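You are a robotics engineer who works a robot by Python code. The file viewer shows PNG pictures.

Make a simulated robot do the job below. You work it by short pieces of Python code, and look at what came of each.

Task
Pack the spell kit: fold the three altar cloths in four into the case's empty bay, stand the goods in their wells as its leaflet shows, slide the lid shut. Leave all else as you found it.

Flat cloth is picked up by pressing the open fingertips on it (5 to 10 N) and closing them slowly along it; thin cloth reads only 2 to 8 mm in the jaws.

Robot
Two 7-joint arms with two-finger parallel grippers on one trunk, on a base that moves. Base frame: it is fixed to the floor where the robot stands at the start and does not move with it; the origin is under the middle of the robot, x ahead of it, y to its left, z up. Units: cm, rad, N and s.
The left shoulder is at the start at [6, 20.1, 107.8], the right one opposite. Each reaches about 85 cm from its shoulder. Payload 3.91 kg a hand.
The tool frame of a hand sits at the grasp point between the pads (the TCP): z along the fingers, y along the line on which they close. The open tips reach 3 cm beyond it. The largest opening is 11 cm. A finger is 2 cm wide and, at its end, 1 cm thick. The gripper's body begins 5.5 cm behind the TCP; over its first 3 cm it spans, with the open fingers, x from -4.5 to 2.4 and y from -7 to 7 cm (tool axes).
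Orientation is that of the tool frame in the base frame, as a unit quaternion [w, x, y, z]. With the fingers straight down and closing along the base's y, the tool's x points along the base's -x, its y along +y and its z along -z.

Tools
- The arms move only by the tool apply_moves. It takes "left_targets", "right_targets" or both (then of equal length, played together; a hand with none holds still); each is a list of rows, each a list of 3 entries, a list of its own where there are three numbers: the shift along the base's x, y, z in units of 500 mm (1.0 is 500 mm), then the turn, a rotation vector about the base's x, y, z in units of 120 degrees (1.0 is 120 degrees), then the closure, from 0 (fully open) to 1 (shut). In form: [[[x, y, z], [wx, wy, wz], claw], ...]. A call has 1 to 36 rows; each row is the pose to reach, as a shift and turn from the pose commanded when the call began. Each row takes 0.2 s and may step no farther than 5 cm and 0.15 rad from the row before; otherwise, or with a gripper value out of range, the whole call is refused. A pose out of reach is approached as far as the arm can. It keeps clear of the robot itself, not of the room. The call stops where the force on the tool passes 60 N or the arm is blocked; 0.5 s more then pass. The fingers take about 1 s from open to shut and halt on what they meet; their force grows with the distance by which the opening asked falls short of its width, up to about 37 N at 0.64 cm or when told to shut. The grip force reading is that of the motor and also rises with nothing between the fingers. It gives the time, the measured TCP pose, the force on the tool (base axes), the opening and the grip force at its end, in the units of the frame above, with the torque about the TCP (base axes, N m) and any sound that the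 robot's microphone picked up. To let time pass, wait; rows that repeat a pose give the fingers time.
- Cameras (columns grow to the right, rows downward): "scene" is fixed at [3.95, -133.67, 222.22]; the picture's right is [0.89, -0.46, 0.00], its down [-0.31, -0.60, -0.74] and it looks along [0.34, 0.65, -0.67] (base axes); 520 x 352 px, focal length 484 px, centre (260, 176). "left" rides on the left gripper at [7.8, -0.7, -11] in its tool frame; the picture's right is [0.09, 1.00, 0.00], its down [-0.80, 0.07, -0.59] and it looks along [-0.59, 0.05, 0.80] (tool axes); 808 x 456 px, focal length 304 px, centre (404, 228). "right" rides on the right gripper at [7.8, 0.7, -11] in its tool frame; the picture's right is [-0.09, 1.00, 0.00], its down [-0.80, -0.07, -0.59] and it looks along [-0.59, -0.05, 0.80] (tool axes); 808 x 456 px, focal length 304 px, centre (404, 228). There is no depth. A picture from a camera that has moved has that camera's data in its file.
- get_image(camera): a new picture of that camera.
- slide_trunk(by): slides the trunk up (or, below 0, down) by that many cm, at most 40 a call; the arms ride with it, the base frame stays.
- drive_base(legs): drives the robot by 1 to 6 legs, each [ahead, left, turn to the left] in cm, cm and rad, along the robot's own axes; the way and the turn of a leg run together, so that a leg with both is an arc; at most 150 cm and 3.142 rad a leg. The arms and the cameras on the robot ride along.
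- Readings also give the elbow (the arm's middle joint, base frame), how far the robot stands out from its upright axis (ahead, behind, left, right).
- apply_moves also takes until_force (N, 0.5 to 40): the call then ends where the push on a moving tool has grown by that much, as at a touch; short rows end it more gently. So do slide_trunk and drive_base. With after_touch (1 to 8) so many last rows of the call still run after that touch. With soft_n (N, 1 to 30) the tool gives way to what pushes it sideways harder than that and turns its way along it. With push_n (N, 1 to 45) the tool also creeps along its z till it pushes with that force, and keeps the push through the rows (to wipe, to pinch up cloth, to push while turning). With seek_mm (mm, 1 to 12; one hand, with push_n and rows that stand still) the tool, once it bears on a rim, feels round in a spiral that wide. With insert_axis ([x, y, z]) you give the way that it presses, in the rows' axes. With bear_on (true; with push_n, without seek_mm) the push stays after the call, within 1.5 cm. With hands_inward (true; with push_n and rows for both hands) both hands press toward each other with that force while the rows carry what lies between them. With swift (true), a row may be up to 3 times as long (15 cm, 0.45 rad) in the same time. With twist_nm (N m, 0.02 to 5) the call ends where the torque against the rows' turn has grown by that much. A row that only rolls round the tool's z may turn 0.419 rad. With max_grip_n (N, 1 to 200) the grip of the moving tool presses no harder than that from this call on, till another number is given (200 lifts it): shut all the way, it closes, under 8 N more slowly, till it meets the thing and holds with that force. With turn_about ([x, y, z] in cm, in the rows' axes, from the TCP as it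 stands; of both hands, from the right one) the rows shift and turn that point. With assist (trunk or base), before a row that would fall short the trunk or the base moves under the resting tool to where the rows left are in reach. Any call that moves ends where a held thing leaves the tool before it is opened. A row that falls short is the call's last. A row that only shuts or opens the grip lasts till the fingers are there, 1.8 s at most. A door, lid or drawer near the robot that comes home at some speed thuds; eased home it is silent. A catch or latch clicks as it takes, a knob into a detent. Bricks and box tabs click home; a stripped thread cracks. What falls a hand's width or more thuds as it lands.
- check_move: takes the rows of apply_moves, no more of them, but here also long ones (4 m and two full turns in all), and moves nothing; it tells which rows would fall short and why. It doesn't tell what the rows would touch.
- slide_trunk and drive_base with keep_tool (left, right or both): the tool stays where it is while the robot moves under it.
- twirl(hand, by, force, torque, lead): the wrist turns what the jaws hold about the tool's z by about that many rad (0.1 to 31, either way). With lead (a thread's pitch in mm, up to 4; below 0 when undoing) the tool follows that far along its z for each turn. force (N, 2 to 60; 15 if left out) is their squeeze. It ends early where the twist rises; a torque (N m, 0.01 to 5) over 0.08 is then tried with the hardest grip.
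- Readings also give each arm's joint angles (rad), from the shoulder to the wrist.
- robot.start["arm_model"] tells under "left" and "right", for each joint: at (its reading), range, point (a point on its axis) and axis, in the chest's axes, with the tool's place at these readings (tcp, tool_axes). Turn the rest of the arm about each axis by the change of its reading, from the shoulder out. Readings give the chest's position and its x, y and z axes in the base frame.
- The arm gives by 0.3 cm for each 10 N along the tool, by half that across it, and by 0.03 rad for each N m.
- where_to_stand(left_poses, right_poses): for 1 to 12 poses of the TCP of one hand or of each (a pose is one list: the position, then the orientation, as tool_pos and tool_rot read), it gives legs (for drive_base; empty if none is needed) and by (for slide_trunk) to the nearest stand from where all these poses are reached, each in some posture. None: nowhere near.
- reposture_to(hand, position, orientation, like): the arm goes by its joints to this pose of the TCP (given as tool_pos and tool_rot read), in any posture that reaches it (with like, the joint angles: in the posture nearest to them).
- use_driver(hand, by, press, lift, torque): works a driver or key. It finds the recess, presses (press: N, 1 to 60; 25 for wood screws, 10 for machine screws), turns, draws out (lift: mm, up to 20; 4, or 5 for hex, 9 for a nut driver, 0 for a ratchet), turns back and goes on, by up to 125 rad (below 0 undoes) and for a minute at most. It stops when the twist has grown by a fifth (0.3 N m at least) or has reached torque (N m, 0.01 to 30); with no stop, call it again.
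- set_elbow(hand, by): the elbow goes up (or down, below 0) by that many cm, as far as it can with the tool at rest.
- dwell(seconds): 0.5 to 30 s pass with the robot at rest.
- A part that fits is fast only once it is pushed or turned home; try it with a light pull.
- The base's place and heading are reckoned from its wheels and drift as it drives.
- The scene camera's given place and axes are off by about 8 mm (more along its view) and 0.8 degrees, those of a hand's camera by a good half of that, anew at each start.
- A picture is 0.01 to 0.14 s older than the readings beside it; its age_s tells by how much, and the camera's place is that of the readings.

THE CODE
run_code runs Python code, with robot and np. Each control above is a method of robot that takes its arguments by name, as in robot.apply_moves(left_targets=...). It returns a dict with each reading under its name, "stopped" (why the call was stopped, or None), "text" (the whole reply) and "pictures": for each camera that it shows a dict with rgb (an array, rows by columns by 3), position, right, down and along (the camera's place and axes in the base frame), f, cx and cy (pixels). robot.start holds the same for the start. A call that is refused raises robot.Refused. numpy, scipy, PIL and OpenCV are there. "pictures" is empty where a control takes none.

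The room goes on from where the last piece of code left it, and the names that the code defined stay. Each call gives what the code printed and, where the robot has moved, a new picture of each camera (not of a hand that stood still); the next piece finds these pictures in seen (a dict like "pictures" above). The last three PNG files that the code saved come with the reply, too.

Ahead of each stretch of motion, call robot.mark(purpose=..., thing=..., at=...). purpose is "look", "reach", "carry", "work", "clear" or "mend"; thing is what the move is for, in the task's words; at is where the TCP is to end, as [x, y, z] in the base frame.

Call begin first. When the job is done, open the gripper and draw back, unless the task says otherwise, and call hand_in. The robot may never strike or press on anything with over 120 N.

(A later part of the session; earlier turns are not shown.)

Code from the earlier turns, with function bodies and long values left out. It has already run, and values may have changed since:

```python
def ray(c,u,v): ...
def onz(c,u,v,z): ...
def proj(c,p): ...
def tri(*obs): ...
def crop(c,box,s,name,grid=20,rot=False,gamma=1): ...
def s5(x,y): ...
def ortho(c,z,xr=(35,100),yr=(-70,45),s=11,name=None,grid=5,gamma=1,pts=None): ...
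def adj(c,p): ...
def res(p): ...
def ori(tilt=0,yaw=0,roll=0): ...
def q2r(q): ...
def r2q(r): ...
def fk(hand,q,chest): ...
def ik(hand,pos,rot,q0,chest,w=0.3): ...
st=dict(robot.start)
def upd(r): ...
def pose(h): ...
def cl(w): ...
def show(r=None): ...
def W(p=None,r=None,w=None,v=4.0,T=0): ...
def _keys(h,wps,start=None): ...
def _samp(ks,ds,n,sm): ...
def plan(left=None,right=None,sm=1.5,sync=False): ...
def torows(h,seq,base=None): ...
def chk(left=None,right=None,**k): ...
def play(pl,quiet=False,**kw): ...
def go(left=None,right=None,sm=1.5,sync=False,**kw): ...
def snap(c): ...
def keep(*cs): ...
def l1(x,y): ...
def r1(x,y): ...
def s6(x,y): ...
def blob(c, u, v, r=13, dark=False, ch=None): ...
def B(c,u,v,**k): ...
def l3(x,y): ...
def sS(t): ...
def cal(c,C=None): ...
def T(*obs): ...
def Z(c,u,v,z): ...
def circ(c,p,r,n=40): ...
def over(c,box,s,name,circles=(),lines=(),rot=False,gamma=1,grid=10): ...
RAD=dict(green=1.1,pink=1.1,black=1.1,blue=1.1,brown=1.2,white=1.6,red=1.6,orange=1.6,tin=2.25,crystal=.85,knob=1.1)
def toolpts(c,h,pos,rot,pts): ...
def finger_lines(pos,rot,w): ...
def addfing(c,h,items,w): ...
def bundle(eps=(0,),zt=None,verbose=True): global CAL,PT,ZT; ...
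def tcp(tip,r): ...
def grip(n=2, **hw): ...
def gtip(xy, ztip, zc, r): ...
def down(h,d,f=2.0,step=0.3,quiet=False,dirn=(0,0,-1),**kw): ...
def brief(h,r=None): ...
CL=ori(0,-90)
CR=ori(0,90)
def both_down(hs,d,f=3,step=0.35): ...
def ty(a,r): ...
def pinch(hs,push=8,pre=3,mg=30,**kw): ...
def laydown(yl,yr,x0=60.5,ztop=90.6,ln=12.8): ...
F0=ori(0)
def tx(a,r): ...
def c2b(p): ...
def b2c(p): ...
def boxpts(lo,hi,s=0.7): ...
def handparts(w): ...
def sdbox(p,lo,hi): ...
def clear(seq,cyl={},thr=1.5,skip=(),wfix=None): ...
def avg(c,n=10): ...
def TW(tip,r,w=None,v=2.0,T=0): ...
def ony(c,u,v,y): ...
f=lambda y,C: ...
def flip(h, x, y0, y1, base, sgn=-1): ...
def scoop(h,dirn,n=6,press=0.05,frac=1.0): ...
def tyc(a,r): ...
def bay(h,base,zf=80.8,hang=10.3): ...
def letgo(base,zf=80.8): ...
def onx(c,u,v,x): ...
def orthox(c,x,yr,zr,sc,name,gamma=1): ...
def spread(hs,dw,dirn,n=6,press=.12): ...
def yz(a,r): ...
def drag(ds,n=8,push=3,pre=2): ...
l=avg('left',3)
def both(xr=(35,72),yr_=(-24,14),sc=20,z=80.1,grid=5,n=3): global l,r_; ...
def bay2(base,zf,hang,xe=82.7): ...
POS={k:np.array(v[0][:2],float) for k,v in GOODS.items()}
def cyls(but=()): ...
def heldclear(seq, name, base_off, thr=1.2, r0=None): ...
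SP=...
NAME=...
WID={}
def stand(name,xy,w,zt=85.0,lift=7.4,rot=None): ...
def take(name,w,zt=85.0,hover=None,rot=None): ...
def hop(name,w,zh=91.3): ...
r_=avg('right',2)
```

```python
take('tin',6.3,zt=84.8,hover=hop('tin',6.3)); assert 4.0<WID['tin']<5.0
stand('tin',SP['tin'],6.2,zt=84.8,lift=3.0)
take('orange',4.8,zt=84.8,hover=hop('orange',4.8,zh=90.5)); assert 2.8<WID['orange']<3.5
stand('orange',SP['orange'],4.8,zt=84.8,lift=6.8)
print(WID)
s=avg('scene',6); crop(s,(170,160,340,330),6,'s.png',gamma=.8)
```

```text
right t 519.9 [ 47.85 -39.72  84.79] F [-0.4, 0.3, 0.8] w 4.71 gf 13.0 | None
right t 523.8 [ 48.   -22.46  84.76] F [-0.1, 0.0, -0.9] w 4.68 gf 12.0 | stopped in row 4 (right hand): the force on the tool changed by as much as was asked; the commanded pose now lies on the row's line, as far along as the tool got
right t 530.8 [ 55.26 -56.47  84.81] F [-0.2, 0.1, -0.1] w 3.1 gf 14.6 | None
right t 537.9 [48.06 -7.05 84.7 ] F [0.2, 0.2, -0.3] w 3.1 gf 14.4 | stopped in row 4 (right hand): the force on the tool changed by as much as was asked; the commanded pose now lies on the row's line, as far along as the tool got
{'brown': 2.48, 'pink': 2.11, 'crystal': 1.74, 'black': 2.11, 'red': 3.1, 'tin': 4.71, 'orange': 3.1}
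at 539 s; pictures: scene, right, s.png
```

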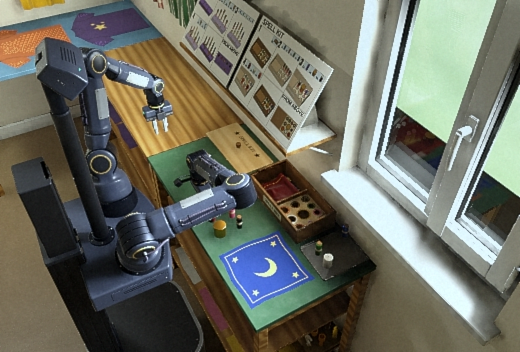

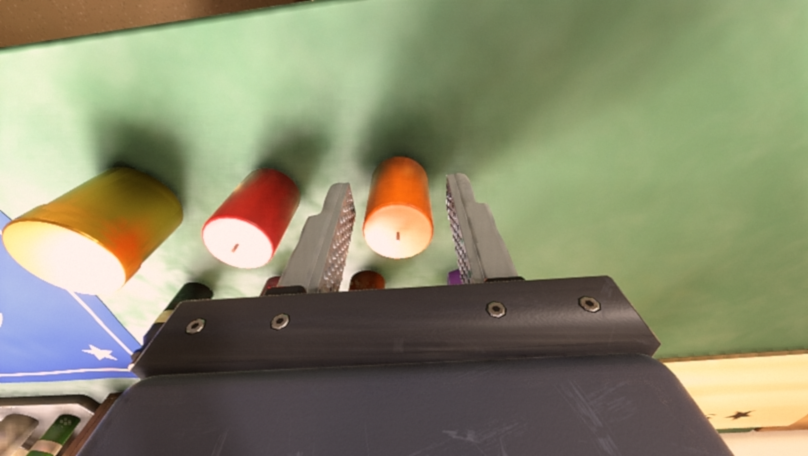

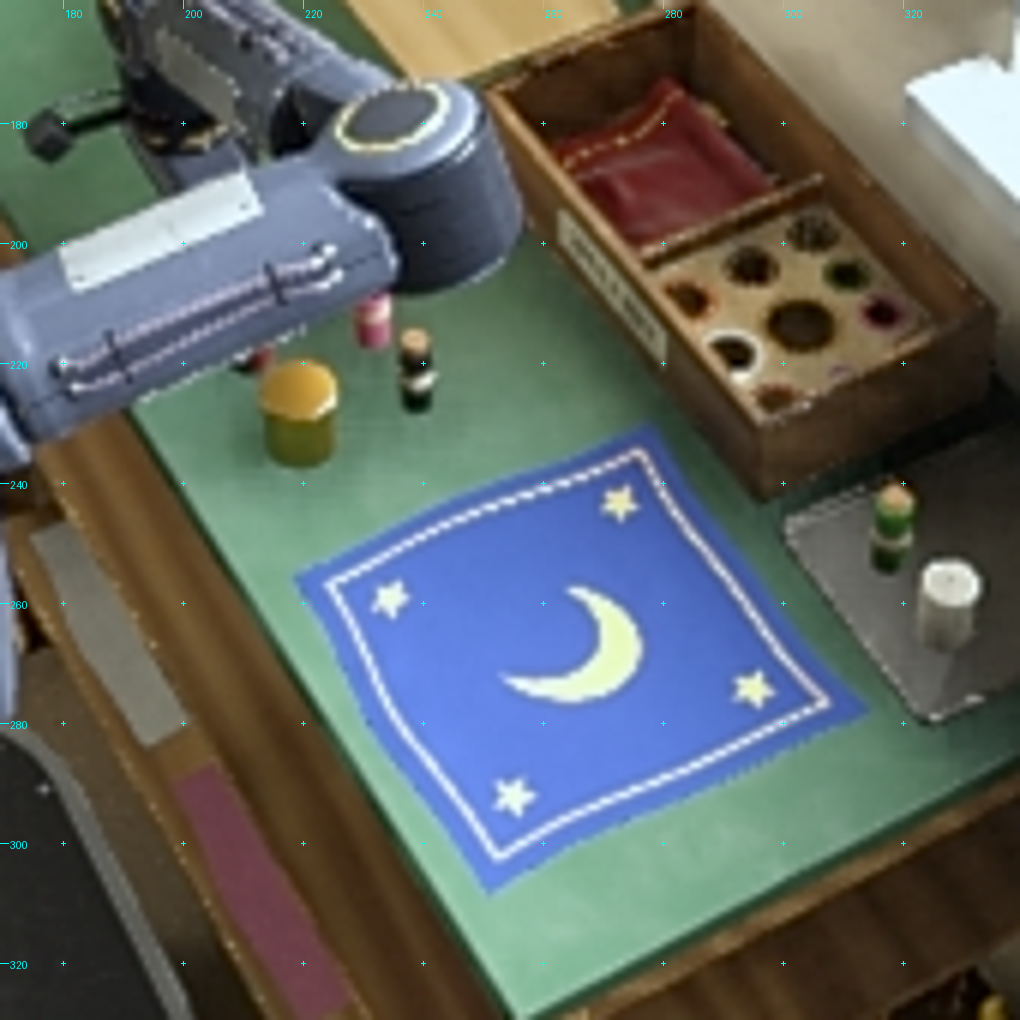

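```python
RAD['tin']=2.4
ortho(cal(s),80.0,(38,72),(-62,-26),24,'c.png',grid=2)
for uv in [(218.5,255.8),(277.5,230),(314,277.5),(251,308.5)]: print(Z(s,*uv,80.0))
pR,rR=pose('right')
R1=[W([pR[0],pR[1],91.5],v=2.2),W([52,-30,93],yz(45,F0),4.2),W([55.5,-52,90],CR,4.2)]
L1=[W([45,27,99],CL,T=6),W([50,-10,97],CL,4.2),W([55.5,-35.5,92],CL,4.2),W([55.5,-36,90],CL,4.2,v=2)]
chk(left=L1+[W([55.5,-36,83],CL),W([60.5,-36,95.8],CL)]+laydown(-36,-52,60.5,90.6,14)[0],right=R1+[W([55.5,-52,83],CR),W([60.5,-52,95.8],CR)]+laydown(-36,-52,60.5,90.6,14)[1])
pl=plan(L1,R1); print(clear(pl['left'],cyls(),thr=3,skip=('table',)),clear(pl['right'],cyls(),thr=1,skip=('table',)))
for a,b in zip(pl['left'],pl['right']): print(a[0].round(),b[0].round())
```

```text
[ 43.07 -31.85  80.  ]
[ 68.08 -31.53  80.  ]
[ 68.45 -56.29  80.  ]
[ 43.34 -56.56  80.  ]
44 rows: every row is in reach
{} {('fing', 'orange'): (0.66, 0)}
[45. 27. 99.] [48. -7. 85.]
[45. 27. 99.] [48. -7. 86.]
[45. 27. 99.] [48. -7. 88.]
[45. 27. 99.] [48. -7. 89.]
[45. 27. 99.] [48. -7. 91.]
[45. 27. 99.] [48. -8. 91.]
[45. 26. 99.] [ 49. -10.  92.]
[46. 23. 99.] [ 49. -13.  92.]
[46. 19. 99.] [ 49. -15.  92.]
[47. 15. 98.] [ 50. -18.  92.]
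[47. 11. 98.] [ 50. -20.  92.]
[48.  7. 98.] [ 51. -23.  93.]
[48.  3. 98.] [ 51. -25.  93.]
[49. -1. 98.] [ 52. -28.  93.]
[49. -5. 97.] [ 52. -30.  93.]
[50. -8. 97.] [ 52. -32.  93.]
[ 50. -12.  97.] [ 53. -35.  92.]
[ 51. -16.  96.] [ 53. -37.  92.]
[ 52. -20.  95.] [ 54. -40.  92.]
[ 53. -23.  94.] [ 54. -42.  91.]
[ 54. -27.  94.] [ 54. -44.  91.]
[ 55. -31.  93.] [ 55. -47.  91.]
[ 55. -34.  92.] [ 55. -49.  90.]
[ 56. -36.  91.] [ 55. -51.  90.]
[ 56. -36.  90.] [ 56. -52.  90.]
at 539 s; pictures: scene, c.png
```

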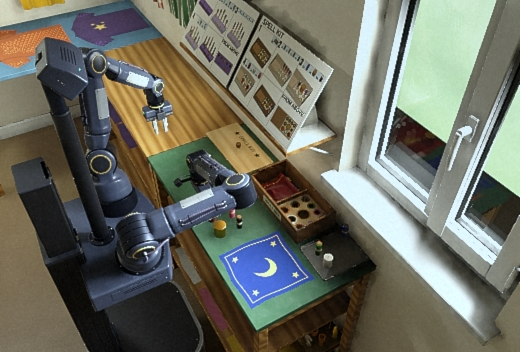

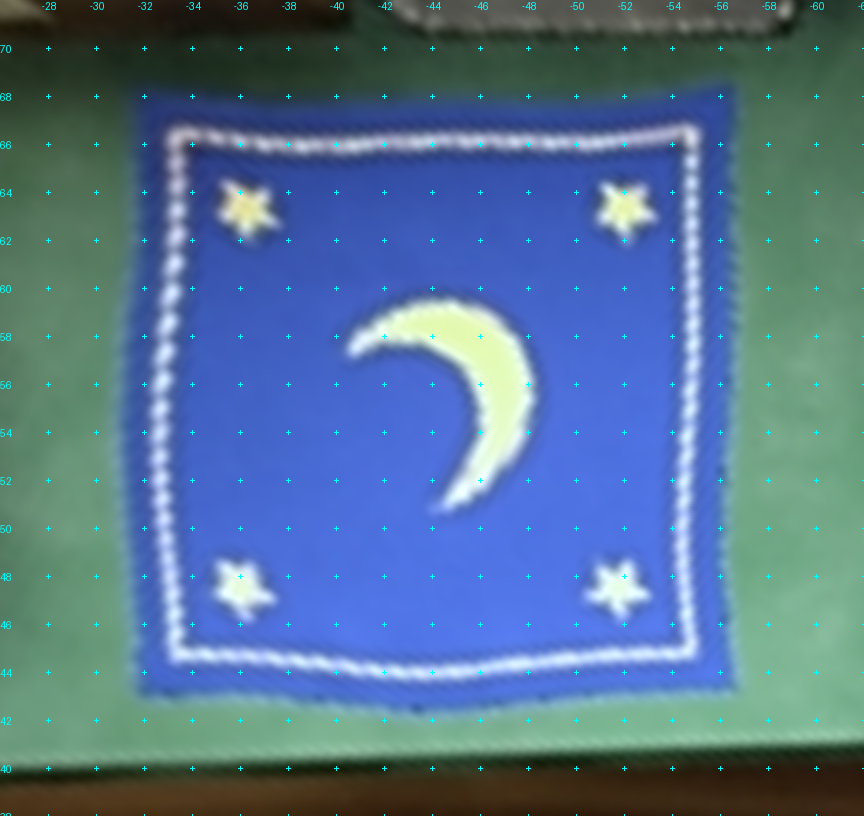

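```python
robot.mark(purpose='reach',thing='blue altar cloth: mid-line',at=[55.5,-52,83.1])
R1=[W([pR[0],pR[1],91.5],v=2.2),W([52,-30,93],yz(45,F0),4.2),W([55.55,-52,90],CR,4.2),W([55.55,-52,87],CR,v=2)]
L1=[W([45,27,99],CL,T=6),W([50,-10,97],CL,4.2),W([55.4,-35.5,92],CL,4.2),W([55.4,-36,87],CL,4.2,v=2)]
r=go(L1,R1,max_grip_n=200)
both((38,72),(-62,-26),22,z=80.0,grid=2)
```

```text
t 545.0 stopped: None
  left [ 55.38 -35.96  86.99] z [-0.  0. -1.] y [ 1.  0. -0.] F [0.0, 0.2, 0.2] w 4.15 gf 0.0 q [-0.95  1.39 -0.3   0.96  0.07  1.06 -0.76] elb [36.4, -15.9, 122.7]
  right [ 55.59 -51.94  87.  ] z [-0. -0. -1.] y [-1.   -0.01  0.  ] F [-0.7, 0.0, 1.0] w 4.19 gf 0.1 q [ 1.22  1.1   1.31  1.71 -1.45  1.41 -1.14] elb [27.5, -64.7, 112.6]
  > left joints allow a turn about the tool's z of: [2.618, -4.189]
  > right joints allow a turn about the tool's z of: [4.189, -1.745]
  > robot x, y, heading: [11.27, -13.14, 0.006]
  > chest position: [11.23, -12.99, 107.8]
  > stops so far: 1
at 545 s; pictures: scene, right, left, ab.png
```

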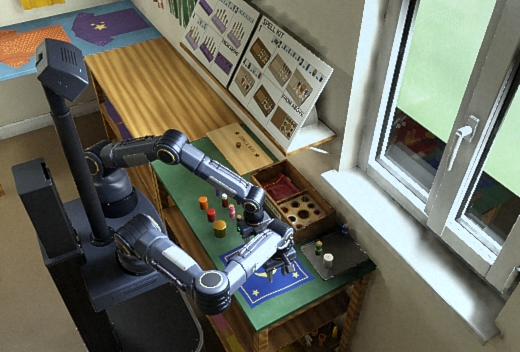

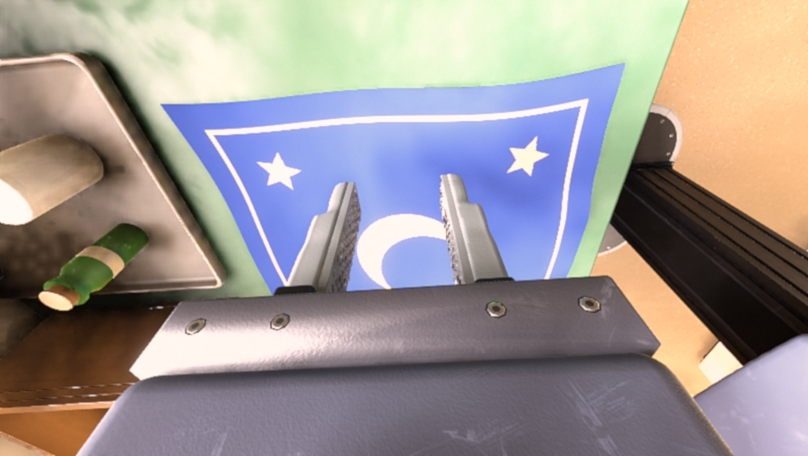

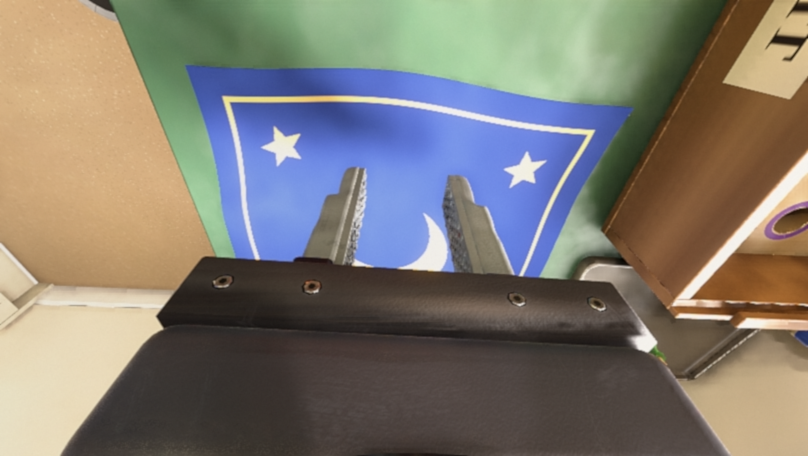

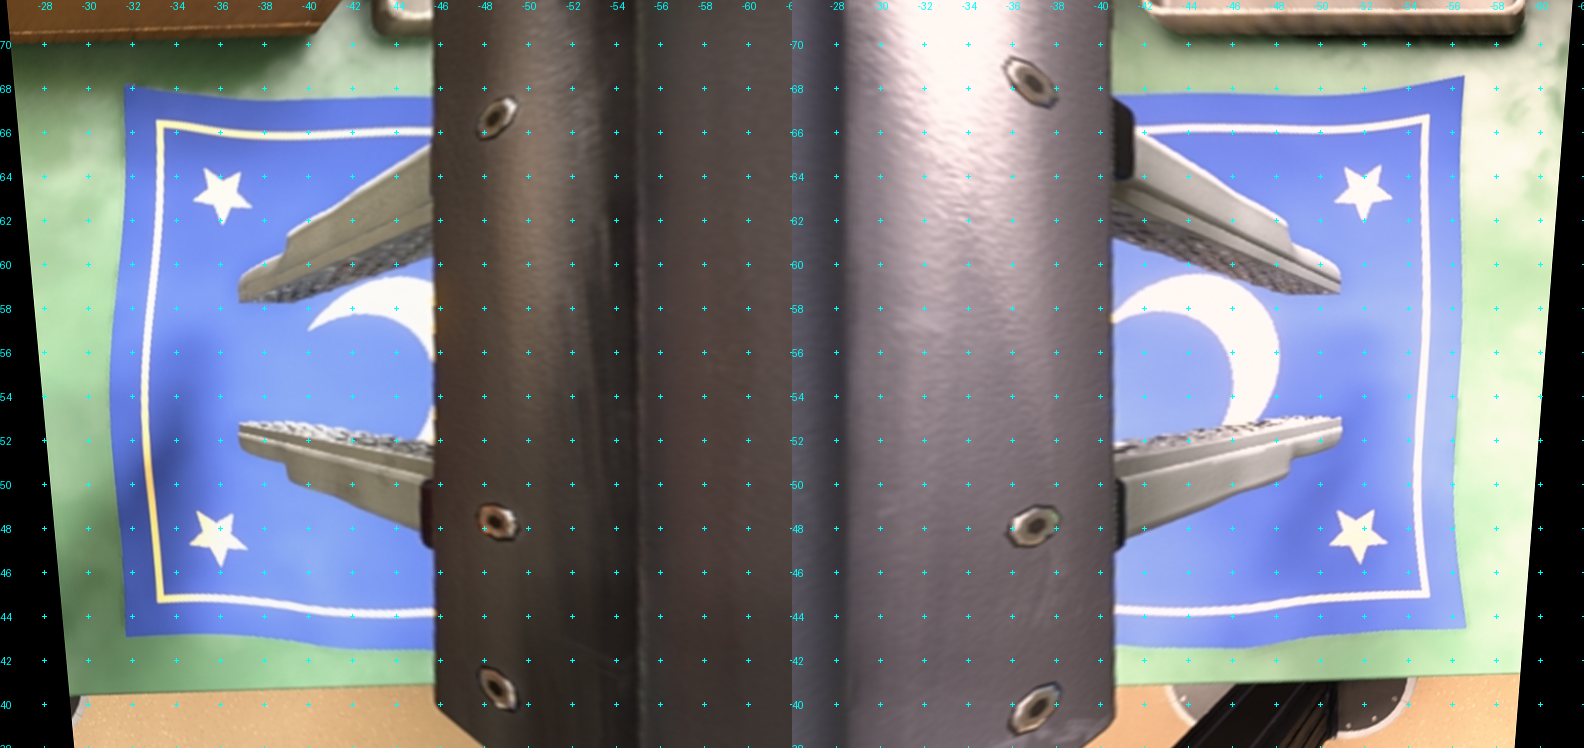

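```python
RB1=r_; LB1=l
r=go([W([55.4,-36,84.4],CL,v=1.4)],[W([55.55,-52,84.4],CR,v=1.4)],sync=True,quiet=True)
r=both_down(('left','right'),1.8); brief('left');brief('right')
robot.mark(purpose='work',thing='blue altar cloth: pinch up the mid-line',at=[55.5,-52,83.1])
r=pinch(('left','right'),push=8)
```

```text
left t 548.0 [ 55.45 -35.98  83.17] F [-0.1, 0.1, 0.0] w 4.15 gf 0.1 | stopped in row 6 (right hand): the force on the tool changed by as much as was asked; the commanded pose now lies on the row's line, as far along as the tool got
right t 548.0 [ 55.55 -52.04  83.13] F [-0.2, 0.5, 0.9] w 4.19 gf 0.0 | stopped in row 6 (right hand): the force on the tool changed by as much as was asked; the commanded pose now lies on the row's line, as far along as the tool got
t 550.4 stopped: None
  left [ 55.35 -36.06  83.07] z [ 0.  0. -1.] y [ 1. -0.  0.] F [-1.7, 0.6, 8.1] w 0.15 gf 37.4 q [-0.93  1.47 -0.29  0.94  0.06  1.01 -0.75] elb [37.1, -16.8, 120.3]
  right [ 55.54 -52.06  83.12] z [ 0.  0. -1.] y [-1.  0. -0.] F [-1.2, 0.3, 7.8] w 0.19 gf 37.4 q [ 1.22  1.16  1.24  1.7  -1.52  1.35 -1.13] elb [27.8, -64.8, 110.4]
  > left joints allow a turn about the tool's z of: [2.618, -4.189]
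  > right joints allow a turn about the tool's z of: [4.189, -1.745]
  > robot x, y, heading: [11.27, -13.14, 0.006]
  > chest position: [11.12, -12.93, 107.8]
  > stops so far: 1
at 550 s; pictures: scene, right, left
```

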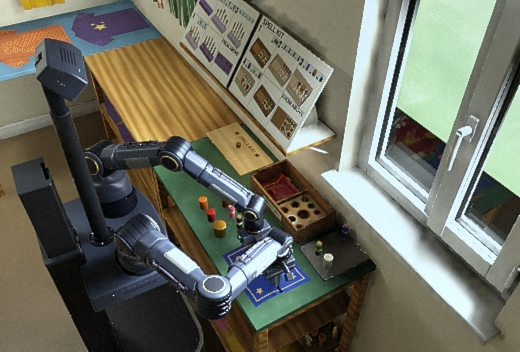

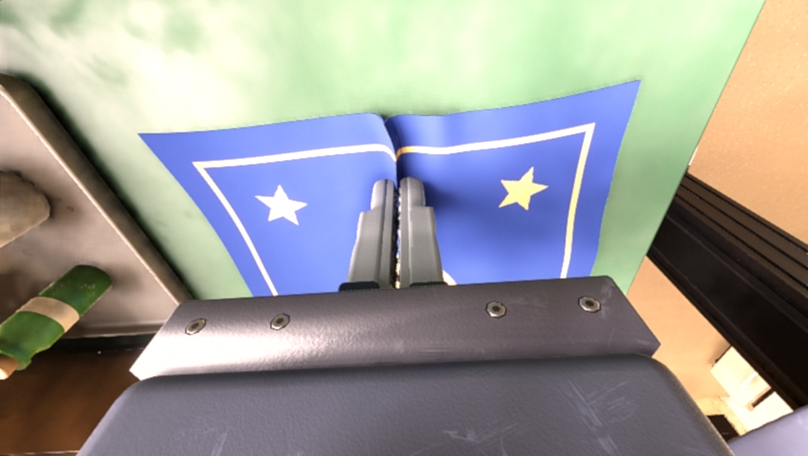

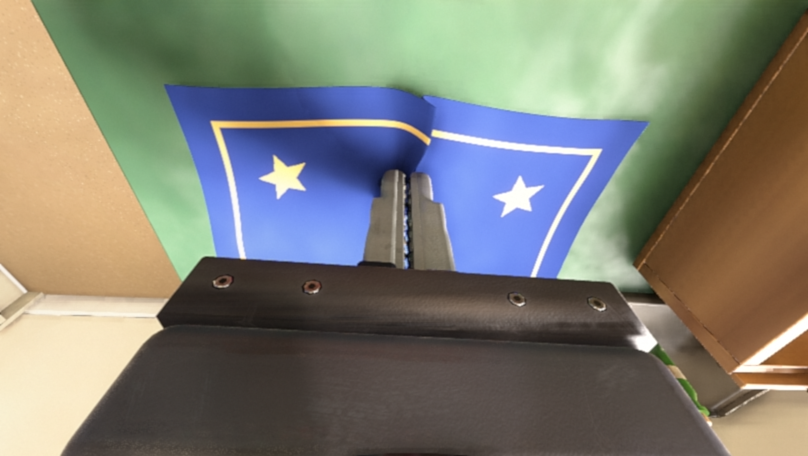

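```python
yl,yr=-36.0,-52.05
robot.mark(purpose='work',thing='blue altar cloth: first fold',at=[60,yr,95.6])
L=[W([55.4,yl,86],CL,v=1.3),W([56.5,yl,92],CL,v=1.8),W([60,yl,95.6],CL,v=1.8)]
Rr=[W([55.5,yr,86],CR,v=1.3),W([56.5,yr,92],CR,v=1.8),W([60,yr,95.6],CR,v=1.8)]
chk(left=L,right=Rr,sync=True)
r=go(L,Rr,sync=True)
```

```text
10 rows: every row is in reach
t 552.7 stopped: None
  left [ 60.08 -35.94  95.21] z [-0. -0. -1.] y [ 1. -0. -0.] F [-0.1, -0.3, 0.0] w 0.15 gf 36.3 q [-0.88  1.38 -0.29  0.68  0.04  1.35 -0.8 ] elb [38.1, -14.4, 122.7]
  right [ 60.03 -52.    95.3 ] z [-0.01 -0.   -1.  ] y [-1.    0.    0.01] F [0.1, 0.4, -0.2] w 0.19 gf 37.4 q [ 1.07  1.    1.37  1.5  -1.32  1.56 -1.21] elb [30.6, -62.6, 116.4]
  > left joints allow a turn about the tool's z of: [2.443, -4.014]
  > right joints allow a turn about the tool's z of: [4.363, -1.745]
  > robot x, y, heading: [11.27, -13.14, 0.006]
  > chest position: [11.25, -12.98, 107.81]
  > stops so far: 1
at 553 s; pictures: scene, right, left
```

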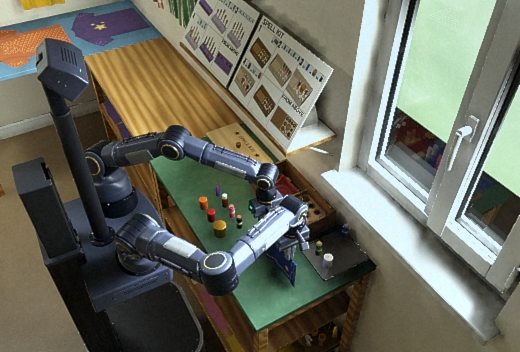

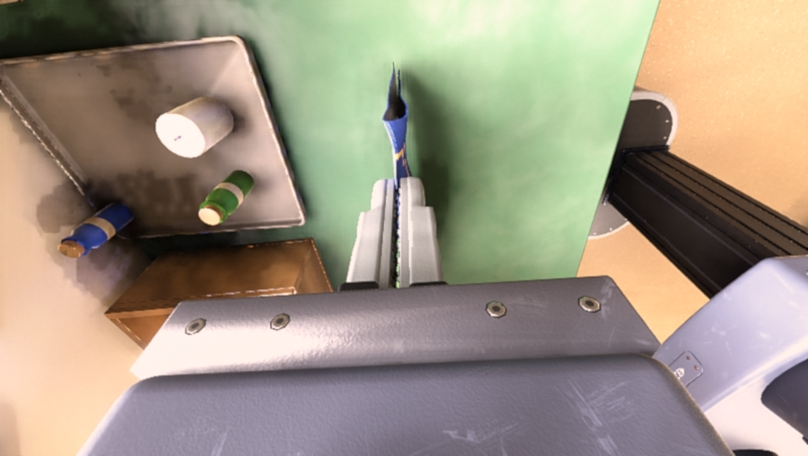

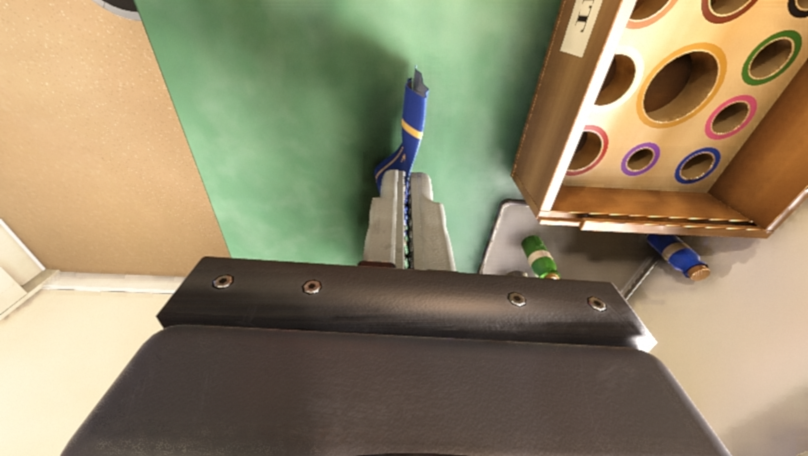

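```python
RB2=avg('right',6); LB2=avg('left',6)
L,Rr=laydown(yl,yr,60.0,90.6,13.5)
pl=plan(L,Rr,sync=True); print(clear(pl['left'],cyls(),thr=3,skip=('table',)))
r=go(L,Rr,sync=True)
both((40,66),(-60,-28),24)
```

```text
{}
t 557.5 stopped: None
  left [ 44.97 -35.97  83.66] z [ 0.51  0.   -0.86] y [ 0.86 -0.    0.51] F [1.1, -0.6, -1.1] w 0.15 gf 36.7 q [-1.45  1.36 -0.43  1.53 -0.39  0.49  0.02] elb [20.9, -21.1, 125.3]
  right [ 44.96 -52.02  83.63] z [ 0.5   0.   -0.86] y [-0.86 -0.   -0.5 ] F [-0.3, 0.2, 0.2] w 0.19 gf 36.8 q [ 1.88  1.2   1.39  2.3  -2.03  0.87 -0.98] elb [7.4, -65.3, 109.0]
  > left joints allow a turn about the tool's z of: [3.491, -0.349]
  > right joints allow a turn about the tool's z of: [4.363, -3.142]
  > robot x, y, heading: [11.27, -13.14, 0.006]
  > chest position: [11.09, -13.0, 107.55]
  > stops so far: 1
at 558 s; pictures: scene, right, left, ab.png
```

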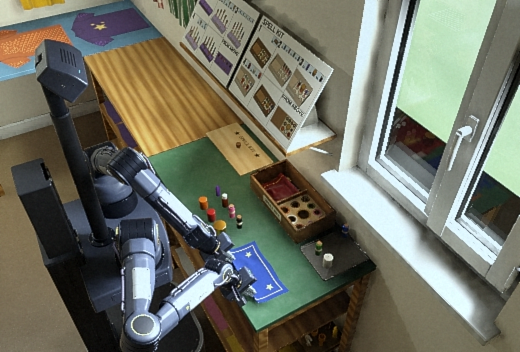

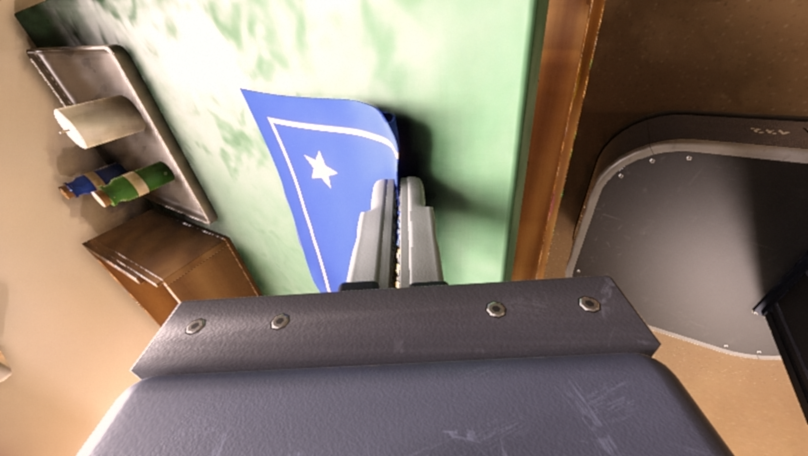

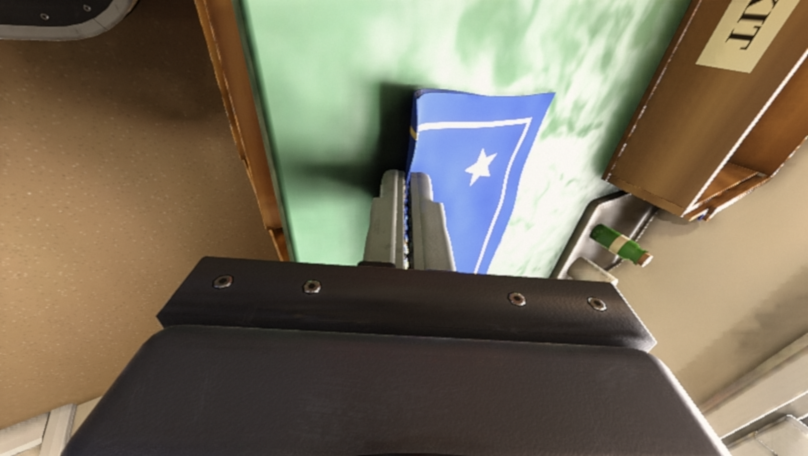

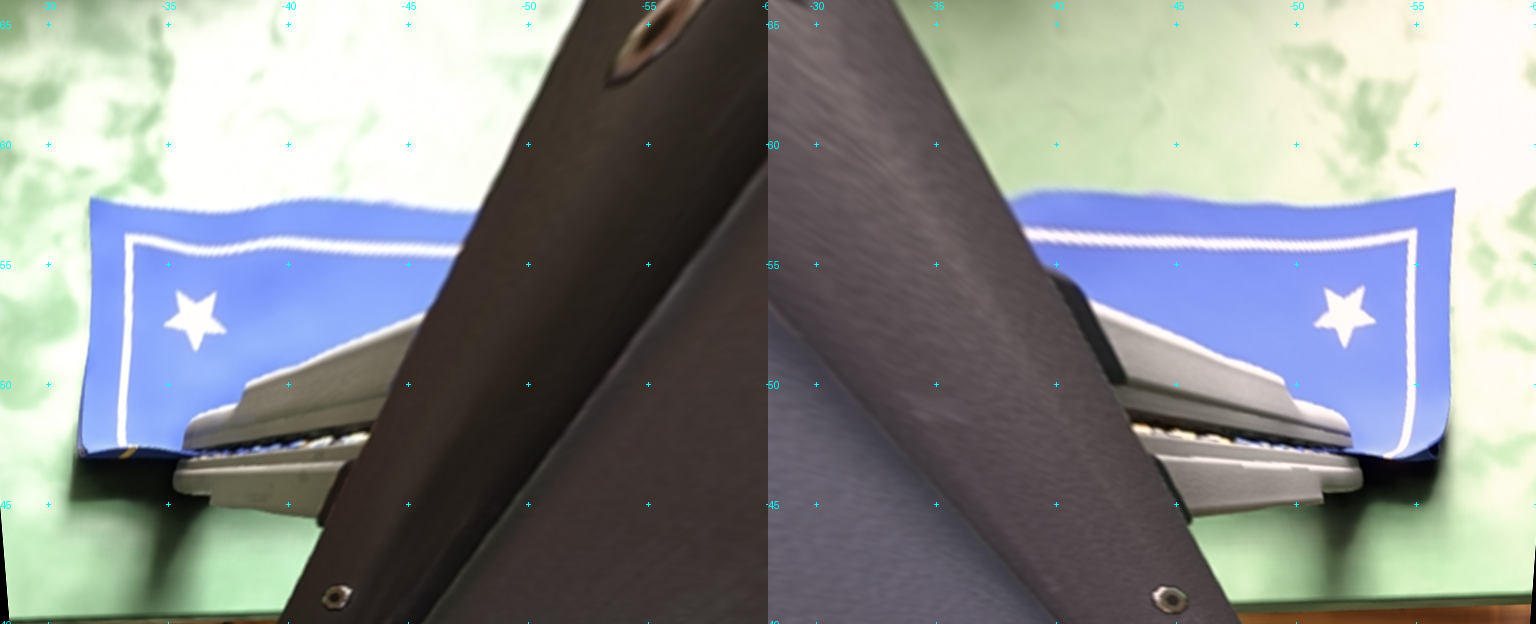

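```python
pL,rL=pose('left'); pR,rR=pose('right')
X=51.5; w0=4.9; ypin=-35.4; rs=tx(-1.5,F0)
L=[W(pL+[0,0,.5],rL,1.6,T=2.5),W(pL+[-2,0,4.5],ty(22,CL),v=1.5),W([45,-28,96],ty(10,CL),3.0,v=3),W([47,0,99],CL,v=4.5),W([47,20,99],CL,v=4.5)]
Rr=[W(pR+[0,0,.5],rR,1.6,T=2.5),W(pR+[-2,0,4.5],ty(22,CR),v=1.5),W([47,-50,91],yz(60,ty(10,F0)),w0,v=2.5,T=5),W([X,ypin+w0/2+.08,88],rs,w0,v=2.5)]
chk(left=L,right=Rr+[W([X,ypin+w0/2,83.2],rs)]+flip('right',X,ypin,-53.4,F0)+[W([X,-59.8,84.6],tx(35,F0))])
pl=plan(L,Rr); print(clear(pl['left'],cyls(),thr=3,skip=('table',)),clear(pl['right'],cyls(),thr=3,skip=('table',)))
for a,b in zip(pl['left'],pl['right']): print(a[0].round(),b[0].round())
```

```text
40 rows: every row is in reach
{} {}
[ 45. -36.  84.] [ 45. -52.  84.]
[ 45. -36.  84.] [ 45. -52.  84.]
[ 45. -36.  84.] [ 45. -52.  84.]
[ 45. -36.  85.] [ 45. -52.  85.]
[ 44. -36.  86.] [ 44. -52.  86.]
[ 43. -36.  88.] [ 43. -52.  87.]
[ 43. -35.  89.] [ 43. -52.  88.]
[ 44. -33.  91.] [ 44. -52.  89.]
[ 44. -31.  93.] [ 44. -51.  89.]
[ 45. -28.  95.] [ 45. -51.  90.]
[ 45. -25.  96.] [ 46. -51.  90.]
[ 46. -20.  97.] [ 47. -50.  91.]
[ 46. -16.  97.] [ 47. -49.  91.]
[ 46. -12.  98.] [ 48. -47.  90.]
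[46. -7. 98.] [ 48. -45.  90.]
[47. -3. 99.] [ 49. -43.  90.]
[47.  1. 99.] [ 49. -41.  89.]
[47.  6. 99.] [ 50. -39.  89.]
[47. 10. 99.] [ 50. -37.  89.]
[47. 15. 99.] [ 51. -35.  88.]
[47. 18. 99.] [ 51. -34.  88.]
[47. 20. 99.] [ 52. -33.  88.]
at 558 s; pictures: scene
```

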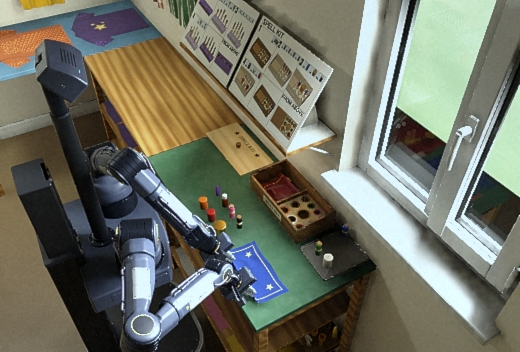

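```python
robot.mark(purpose='reach',thing='blue altar cloth: end of the strip',at=[X,ypin+w0/2,83.1])
r=go(L,Rr,max_grip_n=200)
r_=avg('right',3); ortho(cal(r_),80.1,(42,62),(-52,-26),36,'b.png',grid=2)
s=avg('scene',6); ortho(cal(s),80.1,(40,64),(-60,-28),24,'c.png',grid=2)
```

```text
t 562.4 stopped: None
  left [47.02 20.1  99.03] z [ 0.   -0.01 -1.  ] y [ 1. -0.  0.] F [0.0, 0.1, 0.0] w 2.88 gf 0.0 q [-0.16  0.17 -0.46  2.02 -0.32  0.88 -1.67] elb [22.7, 18.0, 139.4]
  right [ 51.5  -32.84  87.95] z [-0.01 -0.03 -1.  ] y [ 0.01  1.   -0.03] F [0.8, -0.2, -1.1] w 4.93 gf 0.1 q [ 0.78  0.98  1.1   2.03 -1.37  1.27  1.06] elb [36.9, -58.0, 118.5]
  > left joints allow a turn about the tool's z of: [1.396, -5.934]
  > right joints allow a turn about the tool's z of: [4.014, -4.014]
  > robot x, y, heading: [11.27, -13.14, 0.006]
  > chest position: [11.21, -12.77, 107.74]
  > stops so far: 1
at 562 s; pictures: scene, right, left, b.png, c.png
```

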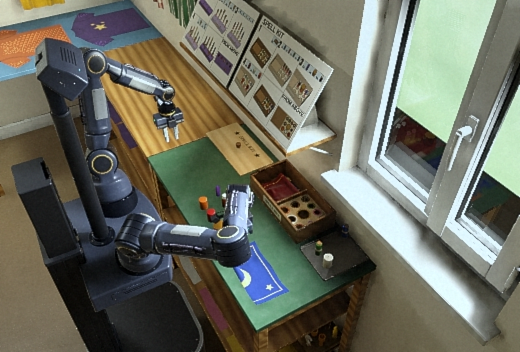

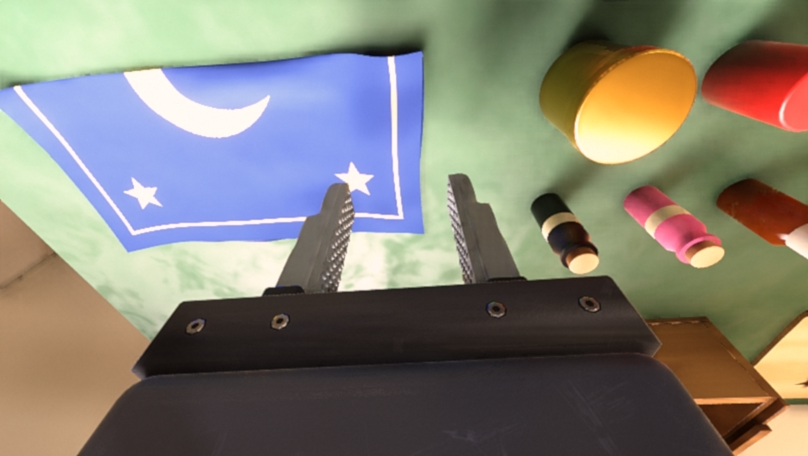

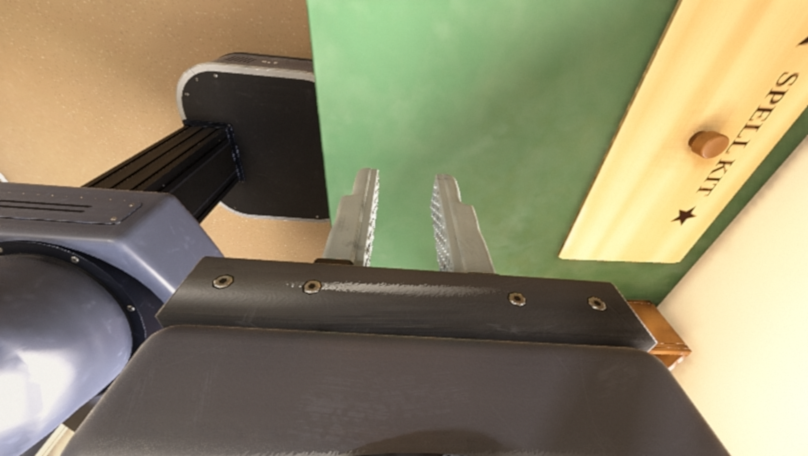

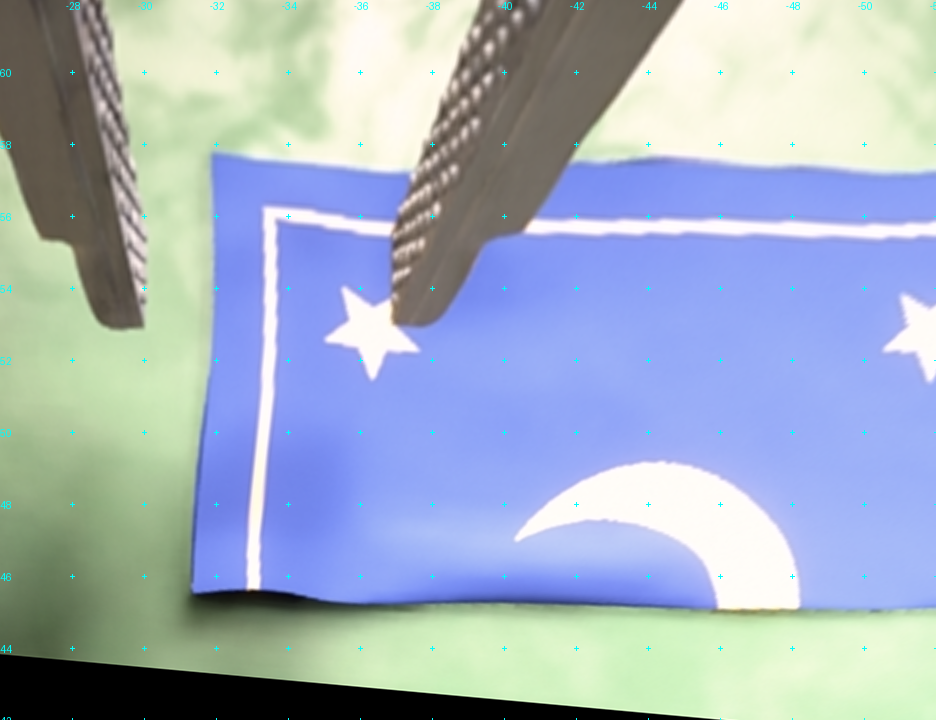

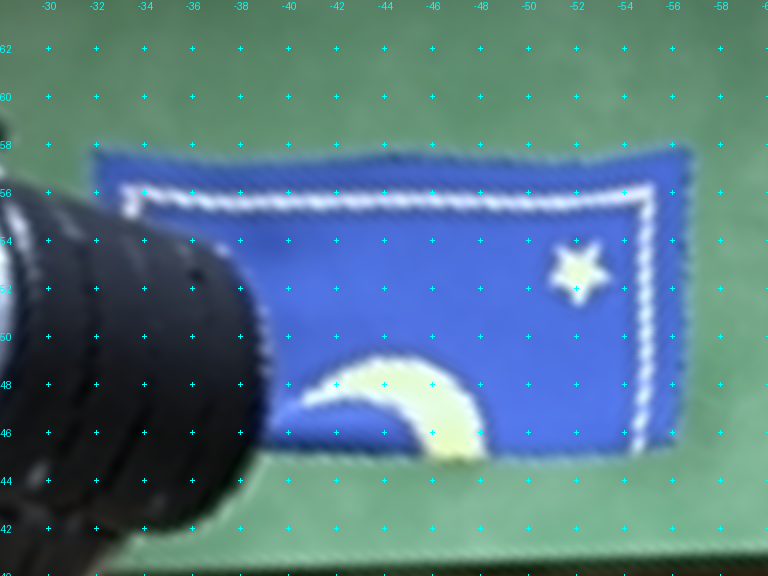

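```python
X=51.3; ypin=-35.5
r=go(None,[W([X,ypin+w0/2+.08,84.2],rs,v=1.4)],quiet=True)
r=down('right',1.5,f=2.5,step=.25,quiet=True); brief('right')
r_=avg('right',2); crop(r_,(280,90,520,290),3,'r0.png',grid=20)
robot.mark(purpose='work',thing='blue altar cloth: pinch both layers at the end',at=[X,ypin+.3,83.1])
r=scoop('right',(0,-1,0),n=8,press=.06); brief('right')
r_=avg('right',3); crop(r_,(280,90,520,290),4,'r.png',grid=20)
```

```text
right t 565.7 [ 51.26 -32.91  83.12] F [-0.1, 0.1, 0.1] w 4.93 gf 0.0 | stopped in row 6 (right hand): the force on the tool changed by as much as was asked; the commanded pose now lies on the row's line, as far along as the tool got
right t 568.7 [ 51.32 -35.11  83.2 ] F [-0.1, 3.2, 4.5] w 0.19 gf 36.8 | None
at 569 s; pictures: scene, right, r0.png, r.png
```

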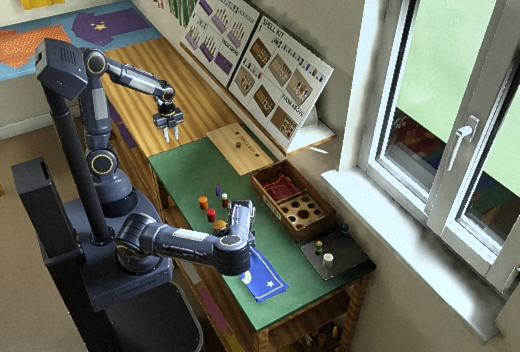

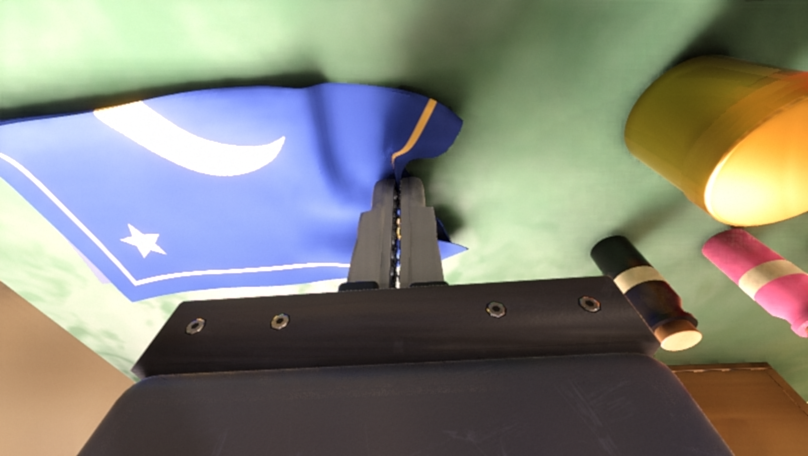

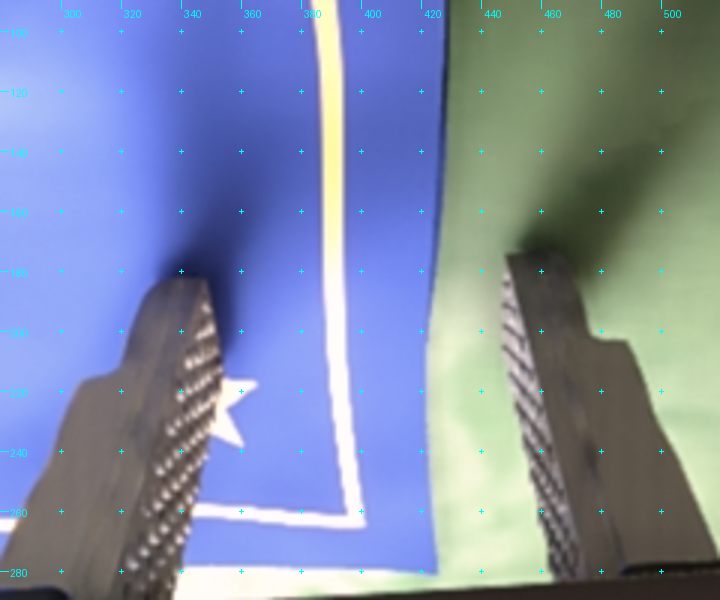

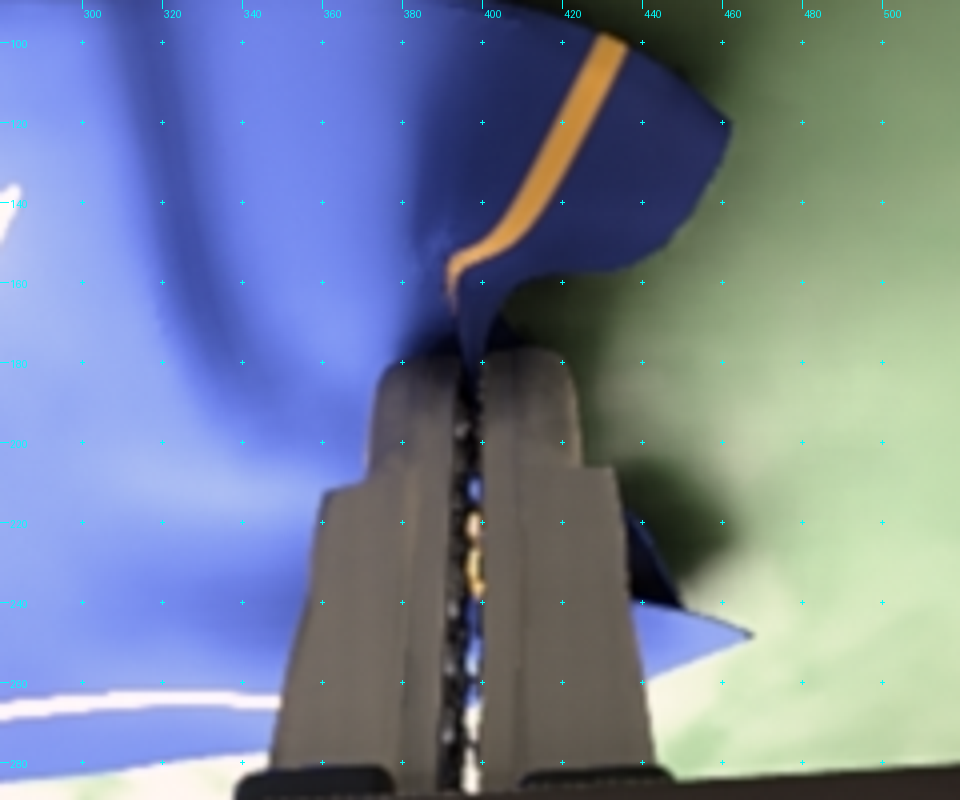

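```python
r_=avg('right',8)
ortho(cal(r_),80.1,(42,62),(-60,-26),30,'b.png',grid=2,gamma=.7)
crop(r_,(350,120,490,270),7,'r.png',grid=20,gamma=.45)
s=avg('scene',8); crop(s,(215,220,305,310),10,'s.png',gamma=.7)
```

```text
at 569 s; pictures: b.png, r.png, s.png
```

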